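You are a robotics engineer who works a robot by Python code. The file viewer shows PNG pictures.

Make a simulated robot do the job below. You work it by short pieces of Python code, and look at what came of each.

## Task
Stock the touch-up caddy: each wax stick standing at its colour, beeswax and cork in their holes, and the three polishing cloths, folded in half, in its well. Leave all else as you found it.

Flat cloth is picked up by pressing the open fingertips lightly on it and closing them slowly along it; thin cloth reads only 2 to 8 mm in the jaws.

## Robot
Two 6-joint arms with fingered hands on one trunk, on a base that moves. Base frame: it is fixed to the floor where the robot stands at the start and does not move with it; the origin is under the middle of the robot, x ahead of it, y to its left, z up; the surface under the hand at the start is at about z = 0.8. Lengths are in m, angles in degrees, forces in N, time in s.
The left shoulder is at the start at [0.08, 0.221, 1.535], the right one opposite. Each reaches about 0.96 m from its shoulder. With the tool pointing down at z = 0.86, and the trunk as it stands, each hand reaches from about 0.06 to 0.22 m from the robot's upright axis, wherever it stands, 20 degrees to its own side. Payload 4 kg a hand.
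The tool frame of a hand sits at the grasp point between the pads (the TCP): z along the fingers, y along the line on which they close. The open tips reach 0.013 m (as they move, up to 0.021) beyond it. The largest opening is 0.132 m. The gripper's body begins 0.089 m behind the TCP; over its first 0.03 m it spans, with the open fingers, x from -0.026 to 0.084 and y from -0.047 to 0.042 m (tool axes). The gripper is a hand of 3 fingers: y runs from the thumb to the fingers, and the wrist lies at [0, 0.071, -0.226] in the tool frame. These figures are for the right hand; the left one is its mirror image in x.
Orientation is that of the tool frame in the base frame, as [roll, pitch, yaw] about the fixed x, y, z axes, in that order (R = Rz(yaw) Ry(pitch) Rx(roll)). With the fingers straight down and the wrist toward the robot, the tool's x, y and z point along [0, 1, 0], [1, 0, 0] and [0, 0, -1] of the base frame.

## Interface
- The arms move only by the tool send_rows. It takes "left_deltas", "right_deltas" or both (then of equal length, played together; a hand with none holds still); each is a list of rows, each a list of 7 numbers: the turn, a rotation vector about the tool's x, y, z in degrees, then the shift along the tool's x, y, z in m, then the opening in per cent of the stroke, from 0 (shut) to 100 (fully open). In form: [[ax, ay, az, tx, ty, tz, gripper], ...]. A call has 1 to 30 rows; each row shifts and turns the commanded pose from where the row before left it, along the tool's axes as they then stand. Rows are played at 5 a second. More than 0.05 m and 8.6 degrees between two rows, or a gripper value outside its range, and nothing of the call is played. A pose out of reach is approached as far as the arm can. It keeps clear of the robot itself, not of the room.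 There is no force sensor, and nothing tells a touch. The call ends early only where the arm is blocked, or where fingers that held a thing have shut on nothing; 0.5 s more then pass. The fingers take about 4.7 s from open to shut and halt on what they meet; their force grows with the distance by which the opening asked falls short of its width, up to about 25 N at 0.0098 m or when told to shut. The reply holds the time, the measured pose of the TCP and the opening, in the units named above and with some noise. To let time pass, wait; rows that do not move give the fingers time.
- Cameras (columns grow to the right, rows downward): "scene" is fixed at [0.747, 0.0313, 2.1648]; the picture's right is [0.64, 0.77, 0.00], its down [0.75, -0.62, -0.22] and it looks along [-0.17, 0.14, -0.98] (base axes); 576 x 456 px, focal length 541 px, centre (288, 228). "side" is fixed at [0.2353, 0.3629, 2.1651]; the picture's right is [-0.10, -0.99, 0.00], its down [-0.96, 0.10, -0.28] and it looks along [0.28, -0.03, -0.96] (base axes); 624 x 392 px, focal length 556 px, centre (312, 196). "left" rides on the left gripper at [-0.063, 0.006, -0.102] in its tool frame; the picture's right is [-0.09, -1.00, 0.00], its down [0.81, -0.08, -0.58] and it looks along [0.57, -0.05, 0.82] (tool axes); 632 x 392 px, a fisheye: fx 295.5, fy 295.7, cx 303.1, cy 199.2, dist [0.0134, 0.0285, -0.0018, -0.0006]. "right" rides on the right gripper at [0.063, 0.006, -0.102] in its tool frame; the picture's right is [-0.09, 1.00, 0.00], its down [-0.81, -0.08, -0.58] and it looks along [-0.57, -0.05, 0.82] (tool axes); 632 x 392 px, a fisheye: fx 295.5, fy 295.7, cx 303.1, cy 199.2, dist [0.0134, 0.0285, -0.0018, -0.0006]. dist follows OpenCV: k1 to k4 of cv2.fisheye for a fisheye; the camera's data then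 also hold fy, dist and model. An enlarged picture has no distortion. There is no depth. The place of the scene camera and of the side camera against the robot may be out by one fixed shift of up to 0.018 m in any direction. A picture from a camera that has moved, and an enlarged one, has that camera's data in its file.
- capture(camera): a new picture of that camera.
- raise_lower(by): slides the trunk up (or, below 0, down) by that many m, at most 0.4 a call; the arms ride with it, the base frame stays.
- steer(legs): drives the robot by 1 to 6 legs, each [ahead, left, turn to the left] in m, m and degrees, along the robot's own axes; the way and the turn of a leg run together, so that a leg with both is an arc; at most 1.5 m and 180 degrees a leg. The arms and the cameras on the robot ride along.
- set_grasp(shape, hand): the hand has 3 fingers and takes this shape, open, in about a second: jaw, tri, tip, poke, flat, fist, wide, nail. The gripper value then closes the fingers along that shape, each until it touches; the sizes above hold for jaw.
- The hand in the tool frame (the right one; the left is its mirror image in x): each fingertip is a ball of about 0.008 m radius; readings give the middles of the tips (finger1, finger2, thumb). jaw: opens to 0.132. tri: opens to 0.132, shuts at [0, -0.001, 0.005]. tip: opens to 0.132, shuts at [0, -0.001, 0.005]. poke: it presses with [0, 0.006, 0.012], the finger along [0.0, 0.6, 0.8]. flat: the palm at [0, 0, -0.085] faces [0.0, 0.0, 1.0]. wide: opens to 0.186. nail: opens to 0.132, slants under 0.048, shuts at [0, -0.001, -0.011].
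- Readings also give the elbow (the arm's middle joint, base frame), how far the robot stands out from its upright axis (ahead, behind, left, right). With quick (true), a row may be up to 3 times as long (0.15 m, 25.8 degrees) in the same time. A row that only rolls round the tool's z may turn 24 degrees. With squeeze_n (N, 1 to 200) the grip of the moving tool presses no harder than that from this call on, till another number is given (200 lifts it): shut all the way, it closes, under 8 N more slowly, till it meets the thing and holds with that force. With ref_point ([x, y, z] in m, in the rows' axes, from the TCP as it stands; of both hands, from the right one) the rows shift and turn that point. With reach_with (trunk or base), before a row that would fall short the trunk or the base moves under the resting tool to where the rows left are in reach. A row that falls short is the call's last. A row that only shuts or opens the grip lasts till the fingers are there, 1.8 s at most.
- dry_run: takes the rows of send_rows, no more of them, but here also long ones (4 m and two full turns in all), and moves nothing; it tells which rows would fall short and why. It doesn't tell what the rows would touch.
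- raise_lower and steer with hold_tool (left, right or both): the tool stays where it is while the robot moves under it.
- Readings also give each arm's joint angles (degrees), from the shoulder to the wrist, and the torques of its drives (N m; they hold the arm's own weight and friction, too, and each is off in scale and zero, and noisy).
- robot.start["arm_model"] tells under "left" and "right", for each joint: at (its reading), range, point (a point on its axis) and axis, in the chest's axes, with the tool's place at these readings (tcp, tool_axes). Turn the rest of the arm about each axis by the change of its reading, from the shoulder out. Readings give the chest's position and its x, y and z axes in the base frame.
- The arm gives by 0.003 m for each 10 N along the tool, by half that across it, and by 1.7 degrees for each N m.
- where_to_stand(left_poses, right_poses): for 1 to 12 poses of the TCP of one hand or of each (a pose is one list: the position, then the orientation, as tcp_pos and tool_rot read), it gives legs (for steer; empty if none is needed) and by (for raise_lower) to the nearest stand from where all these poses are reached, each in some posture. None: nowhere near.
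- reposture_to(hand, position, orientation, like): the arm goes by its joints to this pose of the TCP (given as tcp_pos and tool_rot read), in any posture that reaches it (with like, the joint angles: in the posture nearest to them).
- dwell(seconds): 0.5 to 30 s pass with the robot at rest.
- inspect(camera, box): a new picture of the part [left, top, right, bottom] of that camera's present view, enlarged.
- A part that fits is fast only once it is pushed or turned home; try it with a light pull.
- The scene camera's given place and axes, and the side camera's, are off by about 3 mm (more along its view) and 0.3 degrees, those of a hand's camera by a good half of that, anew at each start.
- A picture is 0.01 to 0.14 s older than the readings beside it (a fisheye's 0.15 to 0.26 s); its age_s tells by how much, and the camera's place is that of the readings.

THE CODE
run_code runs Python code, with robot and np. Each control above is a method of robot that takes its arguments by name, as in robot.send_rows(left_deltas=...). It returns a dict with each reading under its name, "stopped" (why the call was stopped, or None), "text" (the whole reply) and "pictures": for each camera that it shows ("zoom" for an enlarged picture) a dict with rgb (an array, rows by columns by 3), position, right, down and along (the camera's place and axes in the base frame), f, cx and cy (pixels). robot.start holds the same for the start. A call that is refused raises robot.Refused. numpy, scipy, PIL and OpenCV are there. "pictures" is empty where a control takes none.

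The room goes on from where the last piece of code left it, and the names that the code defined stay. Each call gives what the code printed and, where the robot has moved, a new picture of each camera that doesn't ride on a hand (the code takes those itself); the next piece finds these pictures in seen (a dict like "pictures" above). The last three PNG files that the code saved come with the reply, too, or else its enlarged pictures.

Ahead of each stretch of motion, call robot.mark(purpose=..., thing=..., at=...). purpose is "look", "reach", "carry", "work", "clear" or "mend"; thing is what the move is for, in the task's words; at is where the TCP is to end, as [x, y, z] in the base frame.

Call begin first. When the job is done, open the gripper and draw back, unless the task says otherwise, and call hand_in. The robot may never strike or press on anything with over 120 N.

Request:
begin()

```text
The code runs in /workdir/runs/start0.
time_s: 0.0
left_tcp_pos: [0.179, 0.517, 0.9393]
left_tool_rot: [-179.9, 0.1, 90.0]
left_gripper_width: 0.1319
left_shape: jaw
left_fingertips: [[-0.0121, 0.0737, 0.0046], [0.0118, 0.0741, 0.005], [0.0003, -0.0754, 0.0037]]
left_joint angles: [60.4, -6.5, 0.0, 104.1, -37.9, -114.5, -71.4]
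left_joint torques: [0.24, 6.53, 0.24, 7.25, -0.38, -0.24, -0.08]
left_elbow: [0.078, 0.217, 1.159]
right_tcp_pos: [0.5674, 0.0035, 0.9419]
right_tool_rot: [-179.9, 0.2, 90.1]
right_gripper_width: 0.1319
right_shape: jaw
right_fingertips: [[0.0118, 0.0744, 0.0055], [-0.0111, 0.0736, 0.005], [0.0, -0.0742, 0.004]]
right_joint angles: [-21.9, 40.3, 0.0, 38.2, 15.2, -115.6, 23.9]
right_joint torques: [-0.18, 21.3, 1.2, 6.41, 0.1, -0.63, -0.07]
right_elbow: [0.332, -0.119, 1.274]
trunk travel left (down, up): [-0.788, 0.052]
robot x, y, heading: [-0.0022, -0.0025, 0.0]
stands out: [0.7, 0.29, 0.57, 0.31]
chest position: [0.0033, 0.0017, 1.5353]
chest axes: [[1.0, 0.0, -0.0021], [0.0, 1.0, -0.0011], [0.0021, 0.0011, 1.0]]
at 0 s; pictures: scene, side
```

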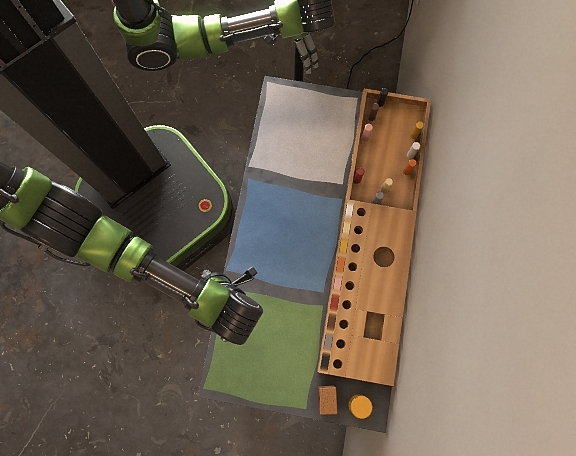

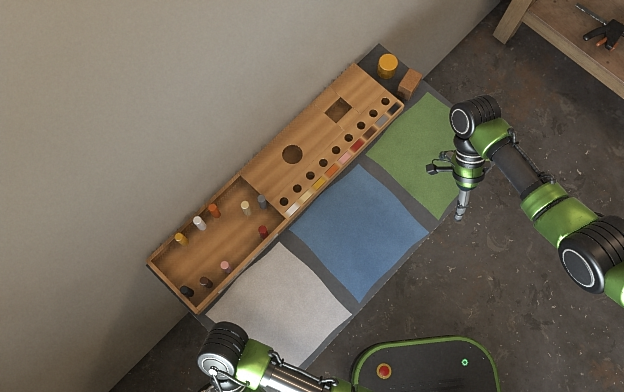

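```python
import numpy as np, cv2, json
from PIL import Image
print({k:v for k,v in robot.start.items() if k not in ('pictures',)})
for k,p in robot.start['pictures'].items():
    print(k,{a:b for a,b in p.items() if a!='rgb'})
r=robot.inspect(camera='scene',box=[330,80,450,220])
print(r['text']); print({a:b for a,b in r['pictures']['zoom'].items() if a!='rgb'}, r['pictures']['zoom']['rgb'].shape)
r=robot.inspect(camera='scene',box=[310,190,430,310])
r=robot.inspect(camera='scene',box=[300,300,420,440])
```

```text
{'stopped': None, 'text': 'time_s: 0.0\nleft_tcp_pos: [0.179, 0.517, 0.9393]\nleft_tool_rot: [-179.9, 0.1, 90.0]\nleft_gripper_width: 0.1319\nleft_shape: jaw\nleft_fingertips: [[-0.0121, 0.0737, 0.0046], [0.0118, 0.0741, 0.005], [0.0003, -0.0754, 0.0037]]\nleft_joint angles: [60.4, -6.5, 0.0, 104.1, -37.9, -114.5, -71.4]\nleft_joint torques: [0.24, 6.53, 0.24, 7.25, -0.38, -0.24, -0.08]\nleft_elbow: [0.078, 0.217, 1.159]\nright_tcp_pos: [0.5674, 0.0035, 0.9419]\nright_tool_rot: [-179.9, 0.2, 90.1]\nright_gripper_width: 0.1319\nright_shape: jaw\nright_fingertips: [[0.0118, 0.0744, 0.0055], [-0.0111, 0.0736, 0.005], [0.0, -0.0742, 0.004]]\nright_joint angles: [-21.9, 40.3, 0.0, 38.2, 15.2, -115.6, 23.9]\nright_joint torques: [-0.18, 21.3, 1.2, 6.41, 0.1, -0.63, -0.07]\nright_elbow: [0.332, -0.119, 1.274]\ntrunk travel left (down, up): [-0.788, 0.052]\nrobot x, y, heading: [-0.0022, -0.0025, 0.0]\nstands out: [0.7, 0.29, 0.57, 0.31]\nchest position: [0.0033, 0.0017, 1.5353]\nchest axes: [[1.0, 0.0, -0.0021], [0.0, 1.0, -0.0011], [0.0021, 0.0011, 1.0]]', 'time_s': 0.0, 'left_tcp_pos': [0.179, 0.517, 0.9393], 'left_tool_rot': [-179.9, 0.1, 90.0], 'left_gripper_width': 0.1319, 'left_shape': 'jaw', 'left_fingertips': [[-0.0121, 0.0737, 0.0046], [0.0118, 0.0741, 0.005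], [0.0003, -0.0754, 0.0037]], 'left_joint angles': [60.4, -6.5, 0.0, 104.1, -37.9, -114.5, -71.4], 'left_joint torques': [0.24, 6.53, 0.24, 7.25, -0.38, -0.24, -0.08], 'left_elbow': [0.078, 0.217, 1.159], 'right_tcp_pos': [0.5674, 0.0035, 0.9419], 'right_tool_rot': [-179.9, 0.2, 90.1], 'right_gripper_width': 0.1319, 'right_shape': 'jaw', 'right_fingertips': [[0.0118, 0.0744, 0.0055], [-0.0111, 0.0736, 0.005], [0.0, -0.0742, 0.004]], 'right_joint angles': [-21.9, 40.3, 0.0, 38.2, 15.2, -115.6, 23.9], 'right_joint torques': [-0.18, 21.3, 1.2, 6.41, 0.1, -0.63, -0.07], 'right_elbow': [0.332, -0.119, 1.274], 'trunk travel left (down, up)': [-0.788, 0.052], 'robot x, y, heading': [-0.0022, -0.0025, 0.0], 'stands out': [0.7, 0.29, 0.57, 0.31], 'chest position': [0.0033, 0.0017, 1.5353], 'chest axes': [[1.0, 0.0, -0.0021], [0.0, 1.0, -0.0011], [0.0021, 0.0011, 1.0]], 'arm_model': {'left': {'at': [60.43, -6.48, 0.0, 104.06, -37.85, -114.53, -71.39], 'range': [[-107.0, 107.0], [-66.0, 124.0], [0.0, 0.0], [2.0, 147.0], [-164.0, 164.0], [-115.0, 115.0], [-172.0, 172.0]], 'point': [[0.0765, 0.219, 0.1042], [0.0767, 0.2191, 0.0005], [0.0707, 0.2082, -0.1113], [0.0752, 0.2155, -0.3763], [0.1313, 0.3142, -0.3993], [0.245, 0.5147, -0.3682], [0.2002, 0.5148, -0.422]], 'axis': [[-0.0021, -0.0011, 1.0], [0.8698, -0.4934, 0.0013], [0.0, 0.0, 0.0], [0.8698, -0.4934, 0.0013], [-0.4889, -0.862, -0.1338], [0.728, -0.3186, -0.6071], [0.6403, -0.0007, 0.7682]], 'slides': [False, False, False, False, False, False, False], 'tcp': [0.175, 0.5149, -0.594], 'tool_axes': [[0.0, 1.0, 0.001], [1.0, 0.0, 0.0033], [0.0033, 0.001, -1.0]]}, 'right': {'at': [-21.95, 40.33, 0.0, 38.18, 15.24, -115.6, 23.9], 'range': [[-107.0, 107.0], [-66.0, 124.0], [0.0, 0.0], [2.0, 147.0], [-164.0, 164.0], [-115.0, 115.0],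 [-172.0, 172.0]], 'point': [[0.0765, -0.2227, 0.1037], [0.0767, -0.2225, 0.0001], [0.1444, -0.1952, -0.0855], [0.3292, -0.1207, -0.2606], [0.4218, -0.0834, -0.3193], [0.6333, 0.0018, -0.3651], [0.5885, 0.0017, -0.4188]], 'axis': [[0.0021, 0.0011, -1.0], [0.3737, -0.9275, -0.0002], [0.0, 0.0, 0.0], [0.3737, -0.9275, -0.0002], [0.9094, 0.3665, -0.1967], [0.3126, -0.9142, -0.258], [-0.6404, -0.0023, -0.768]], 'slides': [False, False, False, False, False, False, False], 'tcp': [0.5633, 0.0014, -0.5909], 'tool_axes': [[-0.0016, 1.0, -0.0016], [1.0, 0.0016, 0.0031], [0.0031, -0.0016, -1.0]]}}}
scene {'position': array([0.747 , 0.0313, 2.1648]), 'right': array([0.6366, 0.7712, 0.    ]), 'down': array([ 0.752 , -0.6207, -0.2219]), 'along': array([-0.1711,  0.1413, -0.9751]), 'f': 541.2, 'cx': 288.0, 'cy': 228.0, 'age_s': 0.016}
right {'position': array([0.5742, 0.066 , 1.0438]), 'right': array([ 9.959e-01, -9.050e-02, -6.000e-04]), 'down': array([-0.0735, -0.8135,  0.5769]), 'along': array([-0.0527, -0.5745, -0.8168]), 'f': 295.5, 'cx': 303.1, 'cy': 199.2, 'fy': 295.7, 'dist': array([ 0.0134,  0.0285, -0.0018, -0.0006]), 'model': 'fisheye', 'age_s': 0.21}
left {'position': array([0.1846, 0.4542, 1.0419]), 'right': array([-9.956e-01, -9.330e-02,  8.000e-04]), 'down': array([-0.0759,  0.8143,  0.5755]), 'along': array([-0.0543,  0.5729, -0.8178]), 'f': 295.5, 'cx': 303.1, 'cy': 199.2, 'fy': 295.7, 'dist': array([ 0.0134,  0.0285, -0.0018, -0.0006]), 'model': 'fisheye', 'age_s': 0.229}
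side {'position': array([0.2353, 0.3629, 2.1651]), 'right': array([-0.1012, -0.9949,  0.    ]), 'down': array([-0.9561,  0.0973, -0.2766]), 'along': array([ 0.2751, -0.028 , -0.961 ]), 'f': 555.6, 'cx': 312.0, 'cy': 196.0, 'age_s': 0.046}
3.26 times; it has an f, cx and cy of its own
{'position': array([0.747 , 0.0313, 2.1648]), 'right': array([0.6366, 0.7712, 0.    ]), 'down': array([ 0.752 , -0.6207, -0.2219]), 'along': array([-0.1711,  0.1413, -0.9751]), 'f': 1762.6, 'cx': -44.2, 'cy': 482.1, 'age_s': 0.016} (456, 576, 3)
at 0 s; pictures: 002_zoom.png, 003_zoom.png, 004_zoom.png
```

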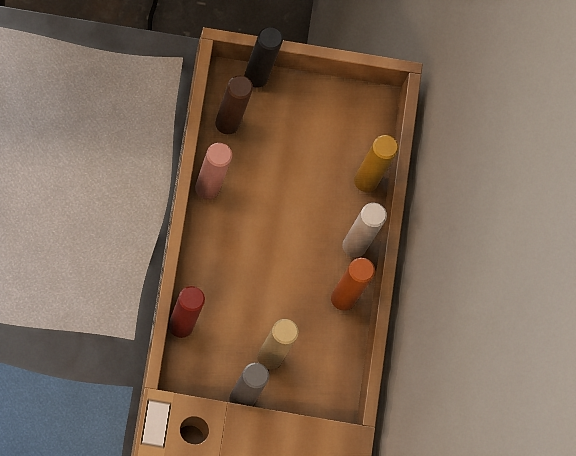

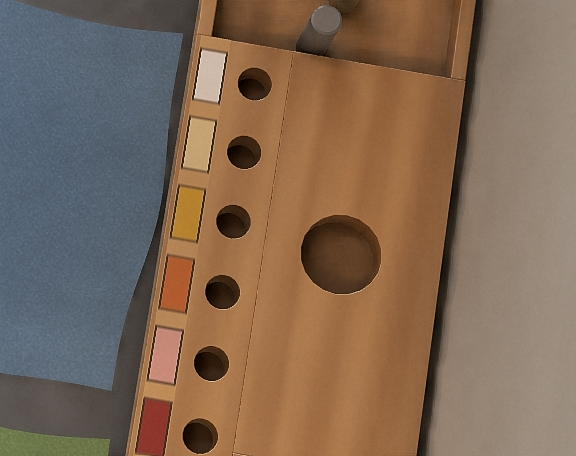

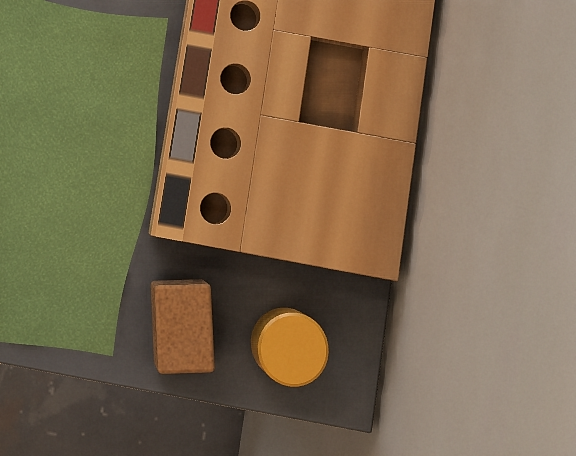

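```python
import os
def save(rgb,name): Image.fromarray(np.asarray(rgb).astype(np.uint8)).save(name)
L=robot.capture(camera='left')['pictures']['left']; R_=robot.capture(camera='right')['pictures']['right']
save(L['rgb'],'l.png'); save(R_['rgb'],'r.png')
z=robot.inspect(camera='side',box=[135,165,305,325])['pictures']['zoom']
save(z['rgb'],'z.png')
print(os.getcwd(), os.listdir('.'))
```

```text
/workdir/runs/start0 ['now.json', '.link', 'r.png', '.new', '.mark', '.shown', 'l.png', 'z.png', 'printed.txt', 'pics']
at 0 s; pictures: l.png, r.png, z.png
```

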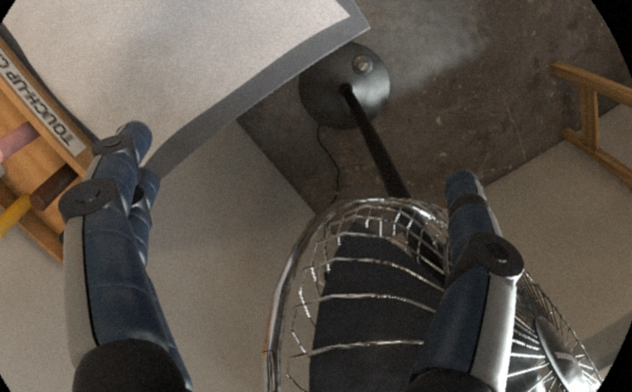

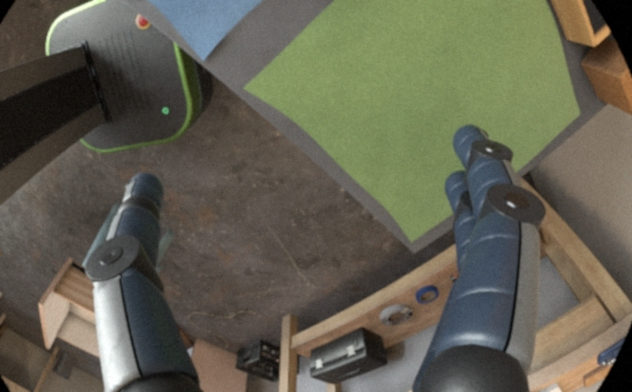

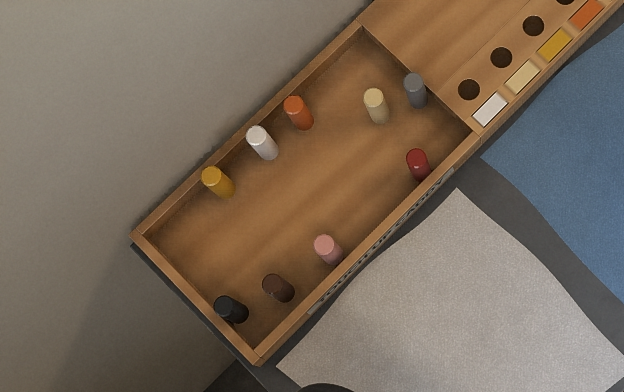

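```python
def ray(c,u,v):
    x=(u-c['cx'])/c['f']; y=(v-c['cy'])/c.get('fy',c['f'])
    if c.get('model')=='fisheye':
        td=np.hypot(x,y); k=c['dist']; t=td
        for _ in range(20):
            t=t-(t*(1+k[0]*t**2+k[1]*t**4+k[2]*t**6+k[3]*t**8)-td)/(1+3*k[0]*t**2+5*k[1]*t**4+7*k[2]*t**6+9*k[3]*t**8)
        s=np.sin(t)/max(td,1e-9); d=np.array([x*s,y*s,np.cos(t)])
    else: d=np.array([x,y,1.])
    w=d[0]*np.array(c['right'])+d[1]*np.array(c['down'])+d[2]*np.array(c['along'])
    return np.array(c['position'],float),w/np.linalg.norm(w)
def onz(c,u,v,z):
    o,d=ray(c,u,v); return o+d*(z-o[2])/d[2]
def proj(c,P):
    P=np.atleast_2d(P)-np.array(c['position']); X=P@np.array(c['right']);Y=P@np.array(c['down']);Z=P@np.array(c['along'])
    if c.get('model')=='fisheye':
        r=np.hypot(X,Y); t=np.arctan2(r,Z); k=c['dist']; td=t*(1+k[0]*t**2+k[1]*t**4+k[2]*t**6+k[3]*t**8)
        return np.c_[c['cx']+c['f']*td*X/np.maximum(r,1e-9), c['cy']+c['fy']*td*Y/np.maximum(r,1e-9)]
    return np.c_[c['cx']+c['f']*X/Z, c['cy']+c.get('fy',c['f'])*Y/Z]
def tri(*obs):
    A=np.zeros((3,3));b=np.zeros(3);rs=[]
    for c,u,v in obs:
        o,d=ray(c,u,v);M=np.eye(3)-np.outer(d,d);A+=M;b+=M@o;rs.append((o,M))
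    p=np.linalg.solve(A,b); return p,[np.linalg.norm(M@(p-o)) for o,M in rs]
def zoom(cam,box): return robot.inspect(camera=cam,box=box)['pictures']['zoom']
np.set_printoptions(precision=4,suppress=True,linewidth=160)
S0=robot.start['pictures']['scene'];D0=robot.start['pictures']['side']
sA=zoom('scene',[330,80,450,220]); sB=zoom('scene',[310,190,430,310]); sC=zoom('scene',[300,300,420,440])
dA=zoom('side',[135,165,305,325]); dB=zoom('side',[230,105,370,225]); dC=zoom('side',[310,35,450,155])
save(dB['rgb'],'dB.png');save(dC['rgb'],'dC.png')
dD=zoom('side',[180,60,500,392]);save(dD['rgb'],'dD.png')
tops={'black':((269,39),(226,306)),'brown':((239,87),(274,284)),'pink':((219,154),(324,244)),'red':((191,298),(417,158)),'grey':((255,374),(414,82)),'cream':((285,331),(374,97)),'orange':((361,269),(294,105)),'white':((373,214),(257,135)),'yellow':((385,146),(211,176))}
for k,(a,b) in tops.items(): print(k,*tri((sA,*a),(dA,*b)))
print('corner',tri((sA,203,28),(dA,258,366)),tri((sA,422,65),(dA,131,233)))
print('hole0',tri((sA,194,430),(dA,469,90)))
```

```text
black [0.4065 0.6335 0.8943] [np.float64(0.0020664095509222162), np.float64(0.002066409550922086)]
brown [0.4222 0.5882 0.8949] [np.float64(0.0021421167150828284), np.float64(0.0021421167150830114)]
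pink [0.4546 0.5393 0.8954] [np.float64(0.002554396568611256), np.float64(0.002554396568611161)]
red [0.5283 0.4464 0.8935] [np.float64(0.002622102000975167), np.float64(0.0026221020009749487)]
grey [0.6039 0.4436 0.8938] [np.float64(0.0024117559392840163), np.float64(0.002411755939283914)]
cream [0.593  0.4835 0.8935] [np.float64(0.002214040738622321), np.float64(0.0022140407386221847)]
orange [0.5929 0.561  0.8933] [np.float64(0.00208165162648491), np.float64(0.0020816516264851054)]
white [0.5662 0.5975 0.8951] [np.float64(0.0021812584072209385), np.float64(0.002181258407220841)]
yellow [0.5308 0.6429 0.8941] [np.float64(0.002220348939393792), np.float64(0.002220348939393925)]
corner (array([0.3537, 0.6159, 0.8543]), [np.float64(0.0001535146640408348), np.float64(0.000153514664040564)]) (array([0.4915, 0.7309, 0.8563]), [np.float64(0.001612440721309917), np.float64(0.001612440721309869)])
hole0 (array([0.6027, 0.392 , 0.8497]), [np.float64(0.0027339029001993056), np.float64(0.002733902900199048)])
at 0 s; pictures: dB.png, dC.png, dD.png
```

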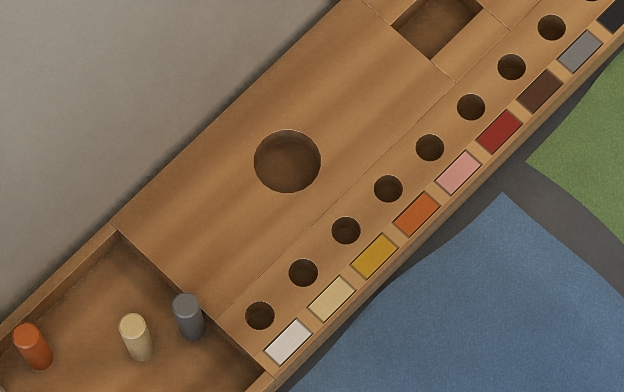

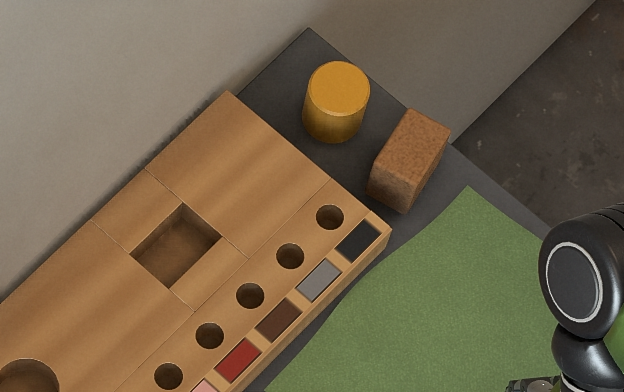

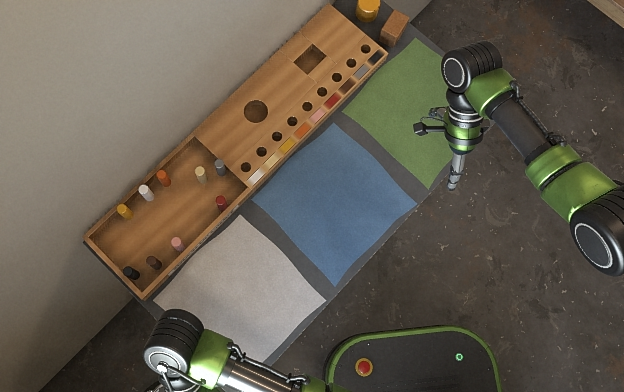

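```python
def t(name,*obs):
    p,e=tri(*obs); print(name,p,np.round(np.array(e)*1000,1)); return p
H=[t('h0',(sB,254.5,84),(dB,260,315)),t('h1',(sB,244,152),(dB,303,272.5)),t('h2',(sB,233,221.5),(dB,346,230)),t('h3',(sB,222.5,292),(dB,388,188.5)),t('h4',(sB,211,363.5),(dB,430,147)),t('h5',(sB,200,436),(dB,471,106.5)),
t('h6',(sC,235,78.5),(dC,250,295.5)),t('h7',(sC,225.5,143),(dC,290,256)),t('h8',(sC,215.5,208.5),(dC,329.5,217))]
t('bees hole',(sB,341,254.5),(dB,287.5,161))
t('ck1',(sC,311,37),(dC,130,255));t('ck2',(sC,369,47),(dC,183,202));
t('ck2b',(sC,369,47),(dC,131,255));t('ck3',(sC,359,132),(dC,183,202));t('ck4',(sC,300,122),(dC,223,238));t('ck1b',(sC,311,37),(dC,170,289))
t('caddy far right',(sC,398,280),(dC,226,90));t('caddy near right',(sC,150,235),(dC,392,229))
t('bees top',(sC,292.5,350),(dC,339,88))
t('table corner',(sC,372,432),(dC,309,27))
t('green far right',(sC,114,356),(dC,468,185))
t('green far left',(sC,167,18),(dB,526,161))
t('blue far right',(sB,112,390),(dB,503,192))
t('blue far left',(sB,182,33),(dA,481,157))
t('white far right',(sA,134,340),(dA,457,187))
t('white far left',(sA,182,57),(dA,276,370))
sD=zoom('scene',[190,60,390,240]);sE=zoom('scene',[180,240,400,440]);save(sD['rgb'],'sD.png');save(sE['rgb'],'sE.png')
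sF=zoom('scene',[305,372,385,432]);save(sF['rgb'],'sF.png')
```

```text
h0 [0.6031 0.3918 0.8505] [2.9 2.9]
h1 [0.6333 0.3565 0.8496] [2.9 2.9]
h2 [0.6637 0.3206 0.8494] [3.1 3.1]
h3 [0.6942 0.2851 0.8482] [3. 3.]
h4 [0.7245 0.249  0.8486] [3.2 3.2]
h5 [0.7549 0.2134 0.8479] [3.2 3.2]
h6 [0.7852 0.1777 0.8468] [3.4 3.4]
h7 [0.8159 0.1419 0.8457] [3.3 3.3]
h8 [0.8466 0.106  0.8448] [3.3 3.3]
bees hole [0.7244 0.3601 0.8485] [2.7 2.7]
ck1 [0.8059 0.2534 0.8755] [22.3 22.3]
ck2 [0.8186 0.2405 0.9654] [5.6 5.6]
ck2b [0.8302 0.2681 0.8459] [1.8 1.8]
ck3 [0.8717 0.2216 0.8455] [2.1 2.1]
ck4 [0.8389 0.1933 0.8423] [2.1 2.1]
ck1b [0.7976 0.2403 0.8465] [2.5 2.5]
caddy far right [0.9682 0.1745 0.8432] [2.8 2.8]
caddy near right [0.8308 0.0577 0.8453] [3.8 3.8]
bees top [0.9547 0.0843 0.8535] [3.5 3.5]
table corner [1.0414 0.0923 0.8056] [2.4 2.4]
green far right [ 0.8814 -0.0182  0.8073] [2.9 2.9]
green far left [0.7187 0.1713 0.8117] [3.4 3.4]
blue far right [0.6953 0.1932 0.811 ] [2.7 2.7]
blue far left [0.5408 0.3868 0.8155] [2.8 2.8]
white far right [0.5125 0.4136 0.8151] [2.9 2.9]
white far left [0.3508 0.605  0.8132] [2. 2.]
at 0 s; pictures: sD.png, sE.png, sF.png
```

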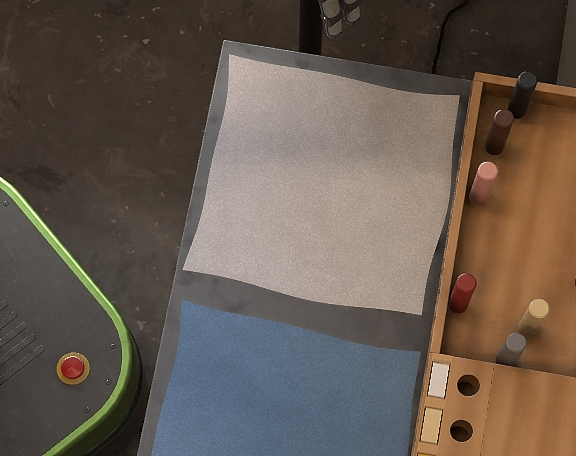

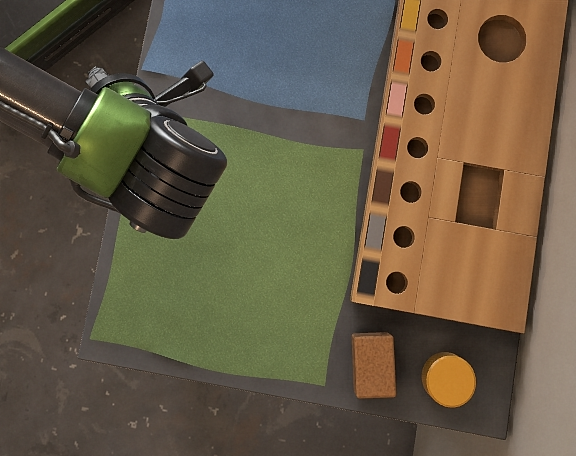

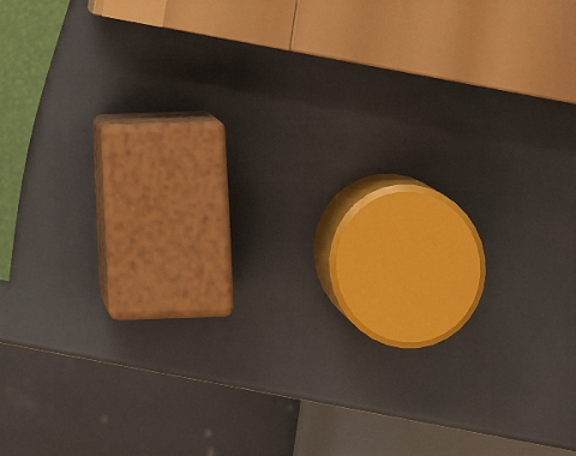

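```python
def big(c,name,s=2):
    im=Image.fromarray(c['rgb'].astype(np.uint8)); im=im.resize((im.width*s,im.height*s),Image.BICUBIC); im.save(name)
big(L,'l.png');big(R_,'r.png')
dE=zoom('side',[270,160,470,320]);save(dE['rgb'],'dE.png')
```

```text
at 0 s; pictures: l.png, r.png, dE.png
```

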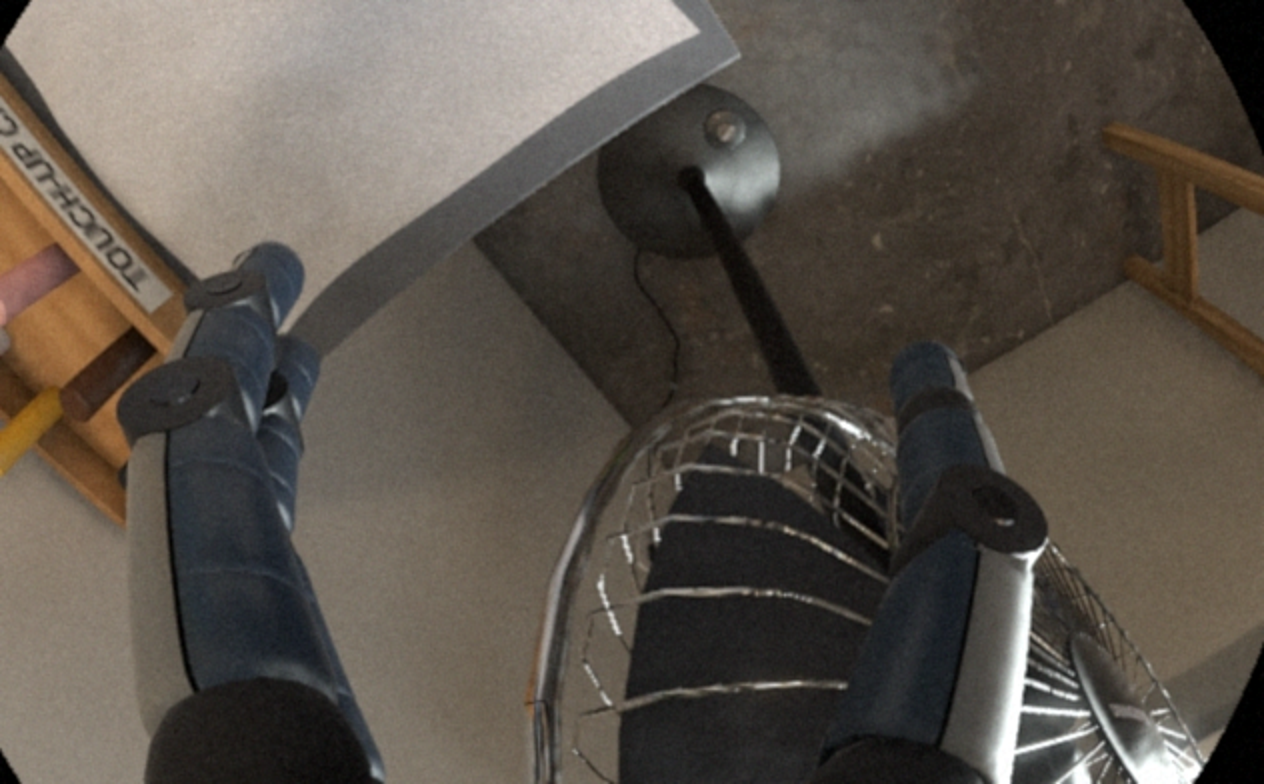

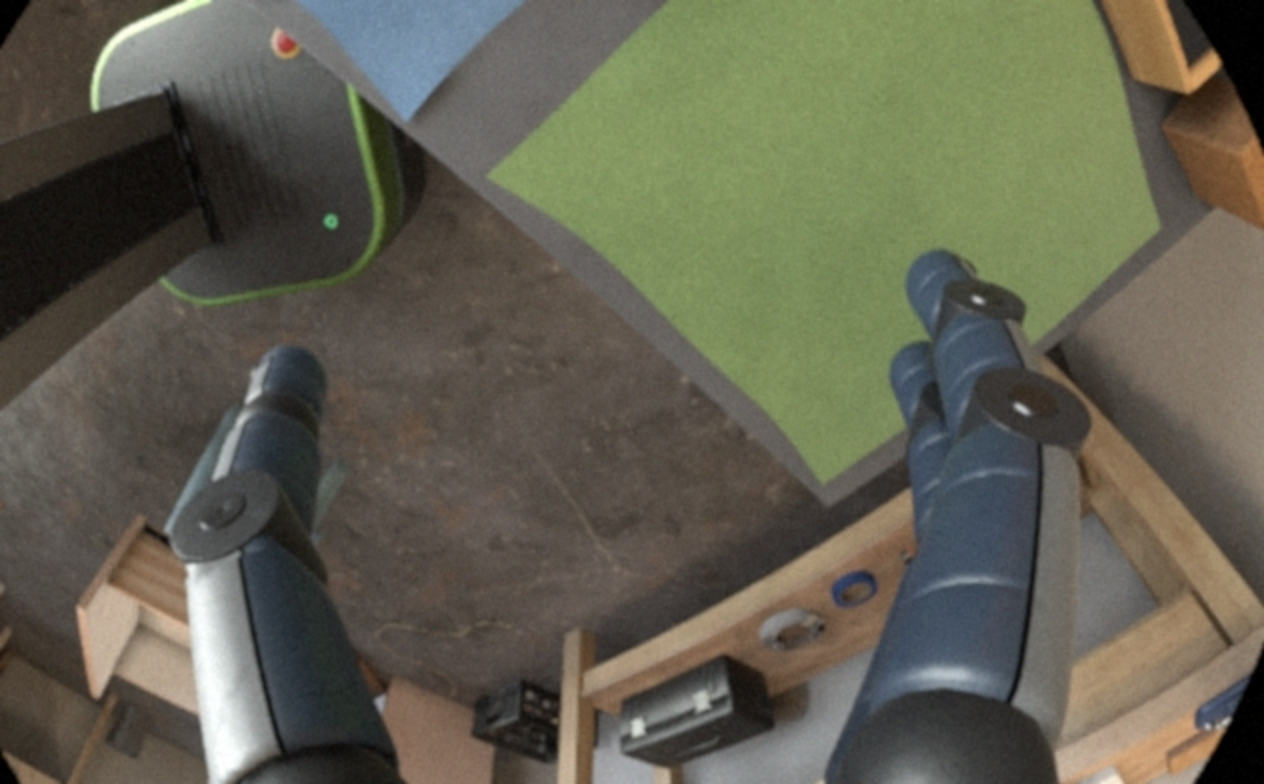

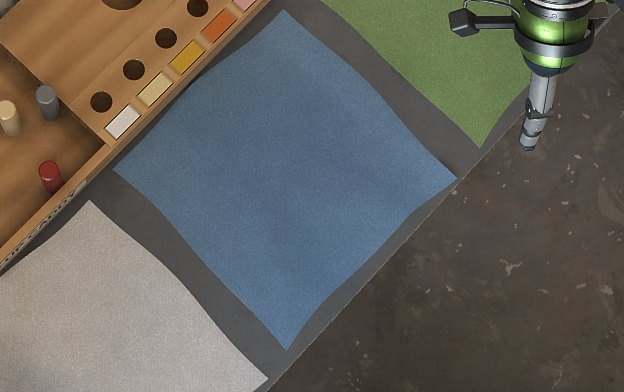

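```python
from scipy.optimize import least_squares
from scipy.spatial.transform import Rotation as Rot
def adj(c,dr,dp):
    Rm=Rot.from_rotvec(dr).as_matrix(); n=dict(c)
    for k in('right','down','along'): n[k]=Rm@np.array(c[k])
    n['position']=np.array(c['position'])+dp; return n
def h2(u,v): return (u/2-0.25,v/2-0.25)
PT={ # name:(plane,[(camname,cam,u,v)])
'h0':('deck',[('s',sB,254.5,84),('d',dB,260,315)]),'h1':('deck',[('s',sB,244,152),('d',dB,303,272.5)]),'h2':('deck',[('s',sB,233,221.5),('d',dB,346,230)]),
'h3':('deck',[('s',sB,222.5,292),('d',dB,388,188.5)]),'h4':('deck',[('s',sB,211,363.5),('d',dB,430,147)]),'h5':('deck',[('s',sB,200,436),('d',dB,471,106.5)]),
'h6':('deck',[('s',sC,235,78.5),('d',dC,250,295.5)]),'h7':('deck',[('s',sC,225.5,143),('d',dC,290,256)]),'h8':('deck',[('s',sC,215.5,208.5),('d',dC,329.5,217)]),
'bh':('deck',[('s',sB,341,254.5),('d',dB,287.5,161)]),
'cfr':('deck',[('s',sC,398,280),('d',dC,226,90)]),'cnr':('deck',[('s',sC,150,235),('d',dC,392,229),('r',R_,*h2(1187,94))]),
'cnl':('deck',[('s',sA,203,28),('d',dA,258,366)]),'cfl':('deck',[('s',sA,422,65),('d',dA,131,233)]),
'tfr':('tab',[('s',sC,372,432),('d',dC,309,27)]),
'gfr':('cl',[('s',sC,114,356),('d',dC,468,185),('r',R_,*h2(1161,227))]),
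'gfl':('cl',[('s',sC,167,18),('d',dB,526,161)]),
'bfr':('cl',[('s',sB,112,390),('d',dB,503,192)]),'bfl':('cl',[('s',sB,182,33),('d',dA,481,157)]),
'wfr':('cl',[('s',sA,134,340),('d',dA,457,187)]),'wfl':('cl',[('s',sA,182,57),('d',dA,276,370)]),
'gnr':('cl',[('s',sE,90,339),('r',R_,*h2(823,486))]),
'gnl':('cl',[('d',dE,480,149),('r',R_,*h2(487,177))]),
'bnr':('cl',[('s',sE,142,70),('d',dE,457,178),('r',R_,*h2(408,122))]),
'bnl':('cl',[('s',sD,183,300),('d',dE,287,350)]),
'wnr':('cl',[('s',sD,183,270),('d',dE,268,378)]),
'wnl':('cl',[('s',sD,229,55),('l',L,*h2(699,33))]),
'tnl':('tab',[('s',sD,223,40),('l',L,*h2(741,57))]),
'tnr':('tab',[('s',sE,78,358),('r',R_,*h2(828,507))]),
'pinkbase':(None,[]),
}
PT.pop('pinkbase')
for k,(a,b) in tops.items(): PT[k]=('top',[('s',sA,*a),('d',dA,*b)])
def bundle(PT,camnames,verbose=True):
    names=list(PT); planes=sorted({v[0] for v in PT.values() if v[0]})
    P0=np.array([tri(*[o[1:] for o in PT[n][1]])[0] if len(PT[n][1])>1 else onz(*PT[n][1][0][1:],0.8) for n in names])
    nc=len(camnames)
    x0=np.r_[np.zeros(6*nc+3),[np.mean([P0[i,2] for i,n in enumerate(names) if PT[n][0]==p]) for p in planes],P0.ravel()]
    def un(x):
        C={c:(x[6*i:6*i+3],x[6*i+3:6*i+6]+(x[6*nc:6*nc+3] if c in 'sd' else 0)) for i,c in enumerate(camnames)}
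        return C,dict(zip(planes,x[6*nc+3:6*nc+3+len(planes)])),x[6*nc+3+len(planes):].reshape(-1,3)
    def f(x):
        C,Z,P=un(x);r=[]
        for i,c in enumerate(camnames):
            s=1 if c in 'sd' else 0.6
            r+=list(x[6*i:6*i+3]/np.radians(0.3*s))+list(x[6*i+3:6*i+6]/(0.003*s))
        r+=list(x[6*nc:6*nc+3]/0.01)
        if 'cl' in Z and 'tab' in Z: r.append((Z['cl']-Z['tab']-0.0015)/0.001)
        for n,p in zip(names,P):
            pl,obs=PT[n]
            if pl: r.append((p[2]-Z[pl])/0.0004)
            for cn,c,u,v in obs:
                r+=list((proj(adj(c,*C[cn]),p)[0]-[u,v])/(0.8 if cn in 'sd' else 0.7))
        return np.array(r)
    s=least_squares(f,x0,loss='soft_l1',x_scale=0.001)
    C,Z,P=un(s.x)
    if verbose:
        print('cost',s.cost,len(s.fun),Z,'shift',s.x[6*nc:6*nc+3])
        for c in C: print(c,np.degrees(C[c][0]),C[c][1])
    return C,Z,dict(zip(names,P))
C,Z,P=bundle(PT,['s','d','l','r'])
for k,v in P.items(): print(k,v,[np.round(proj(adj(c,*C[cn]),v)[0]-[u,w],1).tolist() for cn,c,u,w in PT[k][1]])
```

```text
cost 18.016761351238376 224 {'cl': np.float64(0.8002841235829922), 'deck': np.float64(0.8377972215011391), 'tab': np.float64(0.7987419738287653), 'top': np.float64(0.8803865571794578)} shift [-0.0069  0.0071 -0.0013]
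s [-0.1702 -0.044  -0.0216] [-0.0049  0.0082 -0.0041]
d [-0.1968  0.0486 -0.1008] [-0.0101  0.0066  0.0013]
l [-0.0122 -0.0165  0.0046] [ 0.0004 -0.0003 -0.    ]
r [ 0.0287 -0.0211 -0.0229] [-0.0002  0.0001  0.0001]
h0 [0.5973 0.3957 0.8378] [[0.3, 0.1], [0.2, 0.3]]
h1 [0.6276 0.36   0.8378] [[0.3, -0.0], [0.3, 0.2]]
h2 [0.6581 0.3238 0.8378] [[0.4, 0.1], [0.3, 0.3]]
h3 [0.6886 0.2879 0.8378] [[0.2, -0.1], [0.3, 0.1]]
h4 [0.7191 0.2517 0.8378] [[0.3, 0.1], [0.2, 0.4]]
h5 [0.7496 0.2158 0.8378] [[0.2, 0.1], [0.1, 0.3]]
h6 [0.7798 0.1798 0.8378] [[0.4, -0.1], [0.4, 0.2]]
h7 [0.8105 0.1439 0.8378] [[0.2, -0.2], [0.3, -0.1]]
h8 [0.8411 0.1078 0.8378] [[0.1, -0.3], [0.3, -0.2]]
bh [0.7192 0.3635 0.8378] [[0.0, -0.0], [0.0, 0.0]]
cfr [0.9627 0.1765 0.8377] [[-0.3, -0.3], [-0.0, -0.6]]
cnr [0.8252 0.0592 0.8378] [[0.5, -0.2], [0.8, 0.2], [0.1, -0.0]]
cnl [0.3455 0.6231 0.8378] [[-2.6, 0.0], [-2.2, -0.7]]
cfl [0.4852 0.7396 0.8379] [[-0.2, 0.8], [-0.6, 0.4]]
tfr [1.0365 0.0939 0.7988] [[-0.8, 0.1], [-1.0, -0.3]]
gfr [ 0.8759 -0.017   0.8002] [[-0.6, -0.2], [-0.8, -0.5], [0.0, 0.3]]
gfl [0.7133 0.1733 0.8003] [[0.3, 0.3], [0.1, 0.5]]
bfr [0.6897 0.1954 0.8003] [[-0.4, 0.1], [-0.6, -0.2]]
bfl [0.5344 0.3911 0.8003] [[0.0, 0.4], [-0.2, 0.5]]
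wfr [0.5059 0.418  0.8003] [[0.2, 0.2], [0.1, 0.3]]
wfl [0.3435 0.6107 0.8002] [[-0.4, -0.7], [0.0, -1.3]]
gnr [ 0.6808 -0.1791  0.8003] [[-0.3, 0.1], [0.0, -0.4]]
gnl [0.5184 0.0125 0.8002] [[0.0, -0.9], [-0.4, -0.0]]
bnr [0.4897 0.0412 0.8003] [[-0.0, -0.4], [0.1, 0.0], [0.2, 0.0]]
bnl [0.3352 0.2372 0.8003] [[-0.5, 0.2], [-0.5, -0.1]]
wnr [0.3099 0.2585 0.8003] [[0.3, -0.1], [0.3, 0.1]]
wnl [0.1499 0.4496 0.8003] [[-0.2, -0.2], [-0.1, 0.0]]
tnl [0.1318 0.4564 0.7987] [[0.2, 0.1], [0.1, -0.1]]
tnr [ 0.6879 -0.2006  0.7987] [[-0.0, -0.1], [0.1, 0.1]]
black [0.3994 0.6401 0.8803] [[-0.1, -0.5], [0.1, -0.5]]
brown [0.4152 0.5945 0.8804] [[-0.1, -0.2], [-0.0, -0.3]]
pink [0.4476 0.5453 0.8804] [[0.2, 0.1], [0.2, 0.2]]
red [0.522  0.451  0.8804] [[0.1, 0.0], [0.1, 0.1]]
grey [0.5982 0.4483 0.8804] [[-0.0, 0.3], [-0.3, 0.3]]
cream [0.5872 0.4884 0.8804] [[-0.2, 0.2], [-0.3, 0.0]]
orange [0.5872 0.5665 0.8804] [[-0.1, -0.0], [-0.1, -0.1]]
white [0.5604 0.6038 0.8804] [[0.1, 0.2], [-0.1, 0.3]]
yellow [0.5247 0.6493 0.8804] [[0.2, -0.2], [0.3, -0.1]]
at 0 s; pictures: none, as the robot has not moved
```

```python
def fs(c): return adj(c,*C['s'])
def fd(c): return adj(c,*C['d'])
e=(P['h0']-P['h8']);e[2]=0;e/=np.linalg.norm(e)
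EB=e;EA=np.array([e[1],-e[0],0]);EZ=np.array([0,0,1.]);TH=np.degrees(np.arctan2(EA[1],EA[0]));print(TH)
RT=np.c_[EA,EB,EZ]
def T(p): return np.asarray(p)@RT   # base->table axes (same origin)
def B(p): return np.asarray(p)@RT.T
for k,v in P.items(): print(k,T(v))
print('robot L tcp',T(robot.start['left_tcp_pos']),'R',T(robot.start['right_tcp_pos']))
# orthographic views
def ortho(c,z,a0,a1,b0,b1,res=0.0005):
    bs=np.arange(b1,b0,-res);as_=np.arange(a1,a0,-res)
    Bg,Ag=np.meshgrid(bs,as_);Pw=B(np.c_[Ag.ravel(),Bg.ravel(),np.full(Ag.size,z)])
    uv=proj(c,Pw).astype(np.float32).reshape(*Ag.shape,2)
    return cv2.remap(np.asarray(c['rgb']).astype(np.uint8),uv[...,0],uv[...,1],cv2.INTER_CUBIC)
def grid(im,a0,a1,b0,b1,res,step=0.05):
    im=im.copy();ov=im.copy()
    for a in np.arange(np.ceil(a0/step)*step,a1,step):
        y=int(round((a1-a)/res));cv2.line(ov,(0,y),(im.shape[1],y),(0,255,255),1);cv2.putText(im,'%.2f'%a,(2,y-2),0,0.4,(255,255,0),1);cv2.putText(ov,'%.2f'%a,(2,y-2),0,0.4,(255,255,0),1)
    for b in np.arange(np.ceil(b0/step)*step,b1,step):
        x=int(round((b1-b)/res));cv2.line(ov,(x,0),(x,im.shape[0]),(0,255,255),1);cv2.putText(im,'%.2f'%b,(x+2,12),0,0.4,(255,255,0),1);cv2.putText(ov,'%.2f'%b,(x+2,12),0,0.4,(255,255,0),1)
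    return cv2.addWeighted(im,0.7,ov,0.3,0)
box=(0.3,0.95,-0.7,0.45)
save(grid(ortho(fs(S0),0.8,*box,0.001),*box,0.001),'o1.png')
save(grid(ortho(fd(D0),0.8,*box,0.001),*box,0.001),'o2.png')
sG=zoom('scene',[320,0,420,100]);save(sG['rgb'],'sG.png')
```

```text
40.2572727009344
h0 [ 0.7115 -0.0839  0.8378]
h1 [ 0.7115 -0.1308  0.8378]
h2 [ 0.7114 -0.1782  0.8378]
h3 [ 0.7116 -0.2253  0.8378]
h4 [ 0.7114 -0.2726  0.8378]
h5 [ 0.7115 -0.3197  0.8378]
h6 [ 0.7113 -0.3667  0.8378]
h7 [ 0.7115 -0.414   0.8378]
h8 [ 0.7115 -0.4613  0.8378]
bh [ 0.7837 -0.1874  0.8378]
cfr [ 0.8488 -0.4875  0.8377]
cnr [ 0.668  -0.4881  0.8378]
cnl [0.6663 0.2523 0.8378]
cfl [0.8482 0.2509 0.8379]
tfr [ 0.8517 -0.5981  0.7988]
gfr [ 0.6575 -0.579   0.8002]
gfl [ 0.6564 -0.3286  0.8003]
bfr [ 0.6526 -0.2965  0.8003]
bfl [ 0.6605 -0.0469  0.8003]
wfr [ 0.6561 -0.0079  0.8003]
wfl [0.6568 0.244  0.8002]
gnr [ 0.4038 -0.5766  0.8003]
gnl [ 0.4037 -0.3255  0.8002]
bnr [ 0.4003 -0.285   0.8003]
bnl [ 0.4091 -0.0356  0.8003]
wnr [ 0.4036 -0.003   0.8003]
wnl [0.405  0.2462 0.8003]
tnl [0.3955 0.2631 0.7987]
tnr [ 0.3954 -0.5977  0.7987]
black [0.7185 0.2303 0.8803]
brown [0.701  0.1854 0.8804]
pink [0.694  0.1269 0.8804]
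red [0.6898 0.0069 0.8804]
grey [ 0.7462 -0.0444  0.8804]
cream [ 0.7638 -0.0067  0.8804]
orange [0.8142 0.0528 0.8804]
white [0.8178 0.0986 0.8804]
yellow [0.82   0.1564 0.8804]
robot L tcp [0.4707 0.2789 0.9393] R [ 0.4353 -0.364   0.9419]
at 0 s; pictures: o1.png, o2.png, sG.png
```

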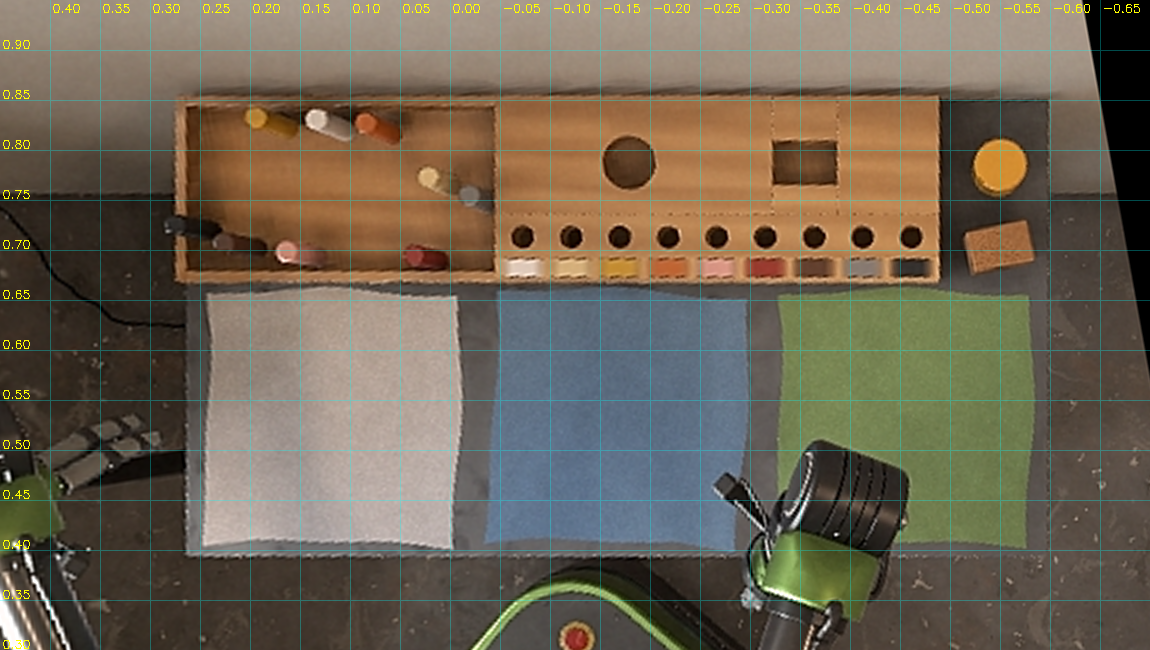

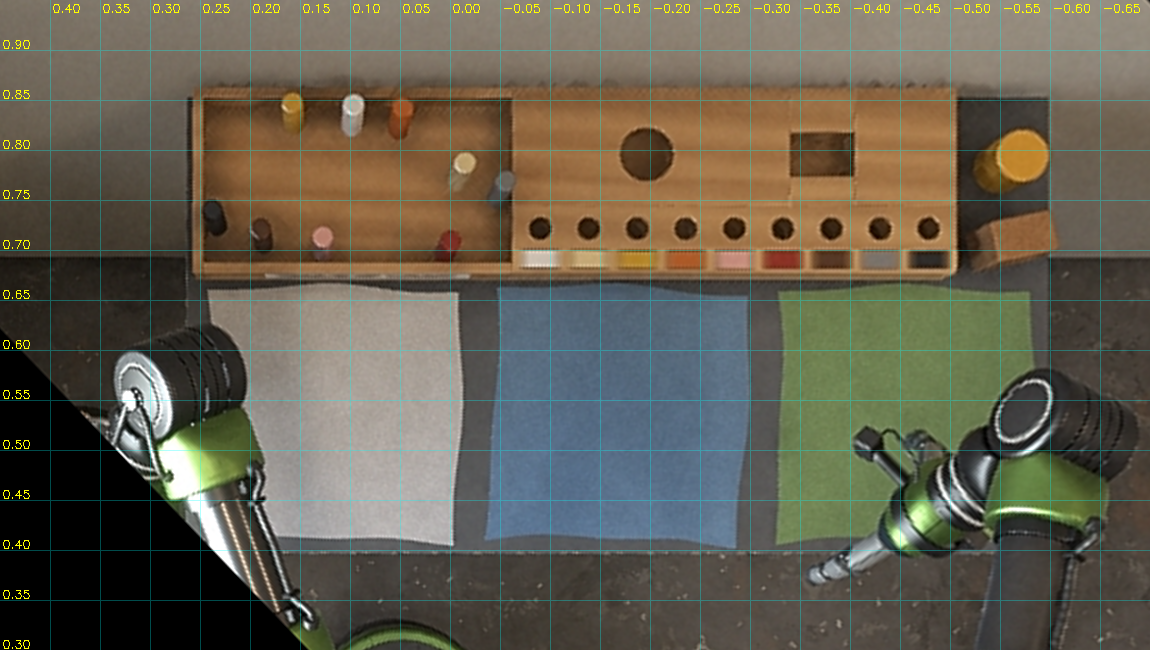

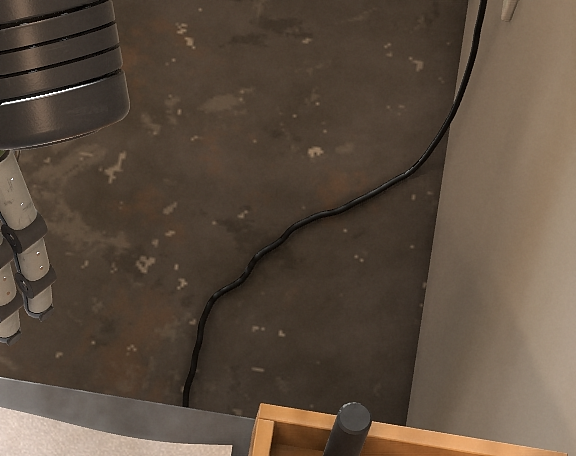

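```python
print('wall',T(onz(fs(sG),407,422,0)),T(onz(fs(sG),466,10,0)),T(onz(fs(sF),300,400,0)),T(onz(fd(dC),455,145,0)),T(onz(fd(dC),597,0,0)))
print('fanbase',onz(L,345,87,0.04),T(onz(L,345,87,0.04)), onz(L,300,87,0.02),onz(L,390,87,0.02))
for nm,uv in dict(poletop=(398,196),cageL=(265,360),cageTop=(380,198),hub=(560,355),cageR=(600,385),c2=(300,235)).items():
    o,d=ray(L,*uv); print(nm,d,T(d))
print('other wall',onz(L,316,214,0),onz(L,487,185,0),onz(L,560,142,0), onz(L,238,118,0))
print('chair',onz(L,555,68,0),onz(L,565,133,0))
print('bench leg',T(onz(D0,500,42,0)))
print('base outline',[onz(S0,*uv,0.25) for uv in [(150,126),(175,128),(228,190),(229,215),(185,262),(78,190)]])
z1=zoom('side',[0,232,200,392]);save(z1['rgb'],'z1.png')
z2=zoom('left',[250,180,632,392]);save(z2['rgb'],'z2.png')
z3=zoom('scene',[0,130,300,370]);save(z3['rgb'],'z3.png')
```

```text
wall [0.8571 0.7034 0.    ] [0.8553 1.1531 0.    ] [ 0.8562 -0.6873  0.    ] [ 0.851  -1.0306  0.    ] [ 0.8543 -1.3299  0.    ]
fanbase [0.0194 0.6769 0.04  ] [0.4522 0.5041 0.04  ] [0.1717 0.6984 0.02  ] [-0.1445  0.6579  0.02  ]
poletop [-0.3645  0.5056 -0.782 ] [ 0.0486  0.6214 -0.782 ]
cageL [ 0.036   0.9158 -0.4   ] [ 0.6193  0.6757 -0.4   ]
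cageTop [-0.3081  0.5264 -0.7924] [ 0.1051  0.6008 -0.7924]
hub [-0.7702  0.6033 -0.2071] [-0.1979  0.9581 -0.2071]
cageR [-0.8201  0.5666 -0.0799] [-0.2598  0.9624 -0.0799]
c2 [-0.0526  0.668  -0.7423] [ 0.3915  0.5438 -0.7423]
other wall [0.0504 1.2593 0.    ] [-0.7441  1.0215  0.    ] [-1.0937  0.7309  0.    ] [0.3922 0.8375 0.    ]
chair [-0.8759  0.415   0.    ] [-1.1011  0.6805  0.    ]
bench leg [ 0.7397 -1.4072  0.    ]
base outline [array([-0.2279,  0.1578,  0.25  ]), array([-0.161,  0.226,  0.25 ]), array([0.1593, 0.2296, 0.25  ]), array([0.2365, 0.1737, 0.25  ]), array([ 0.2727, -0.0548,  0.25  ]), array([-0.1928, -0.1969,  0.25  ])]
at 0 s; pictures: z1.png, z2.png, z3.png
```

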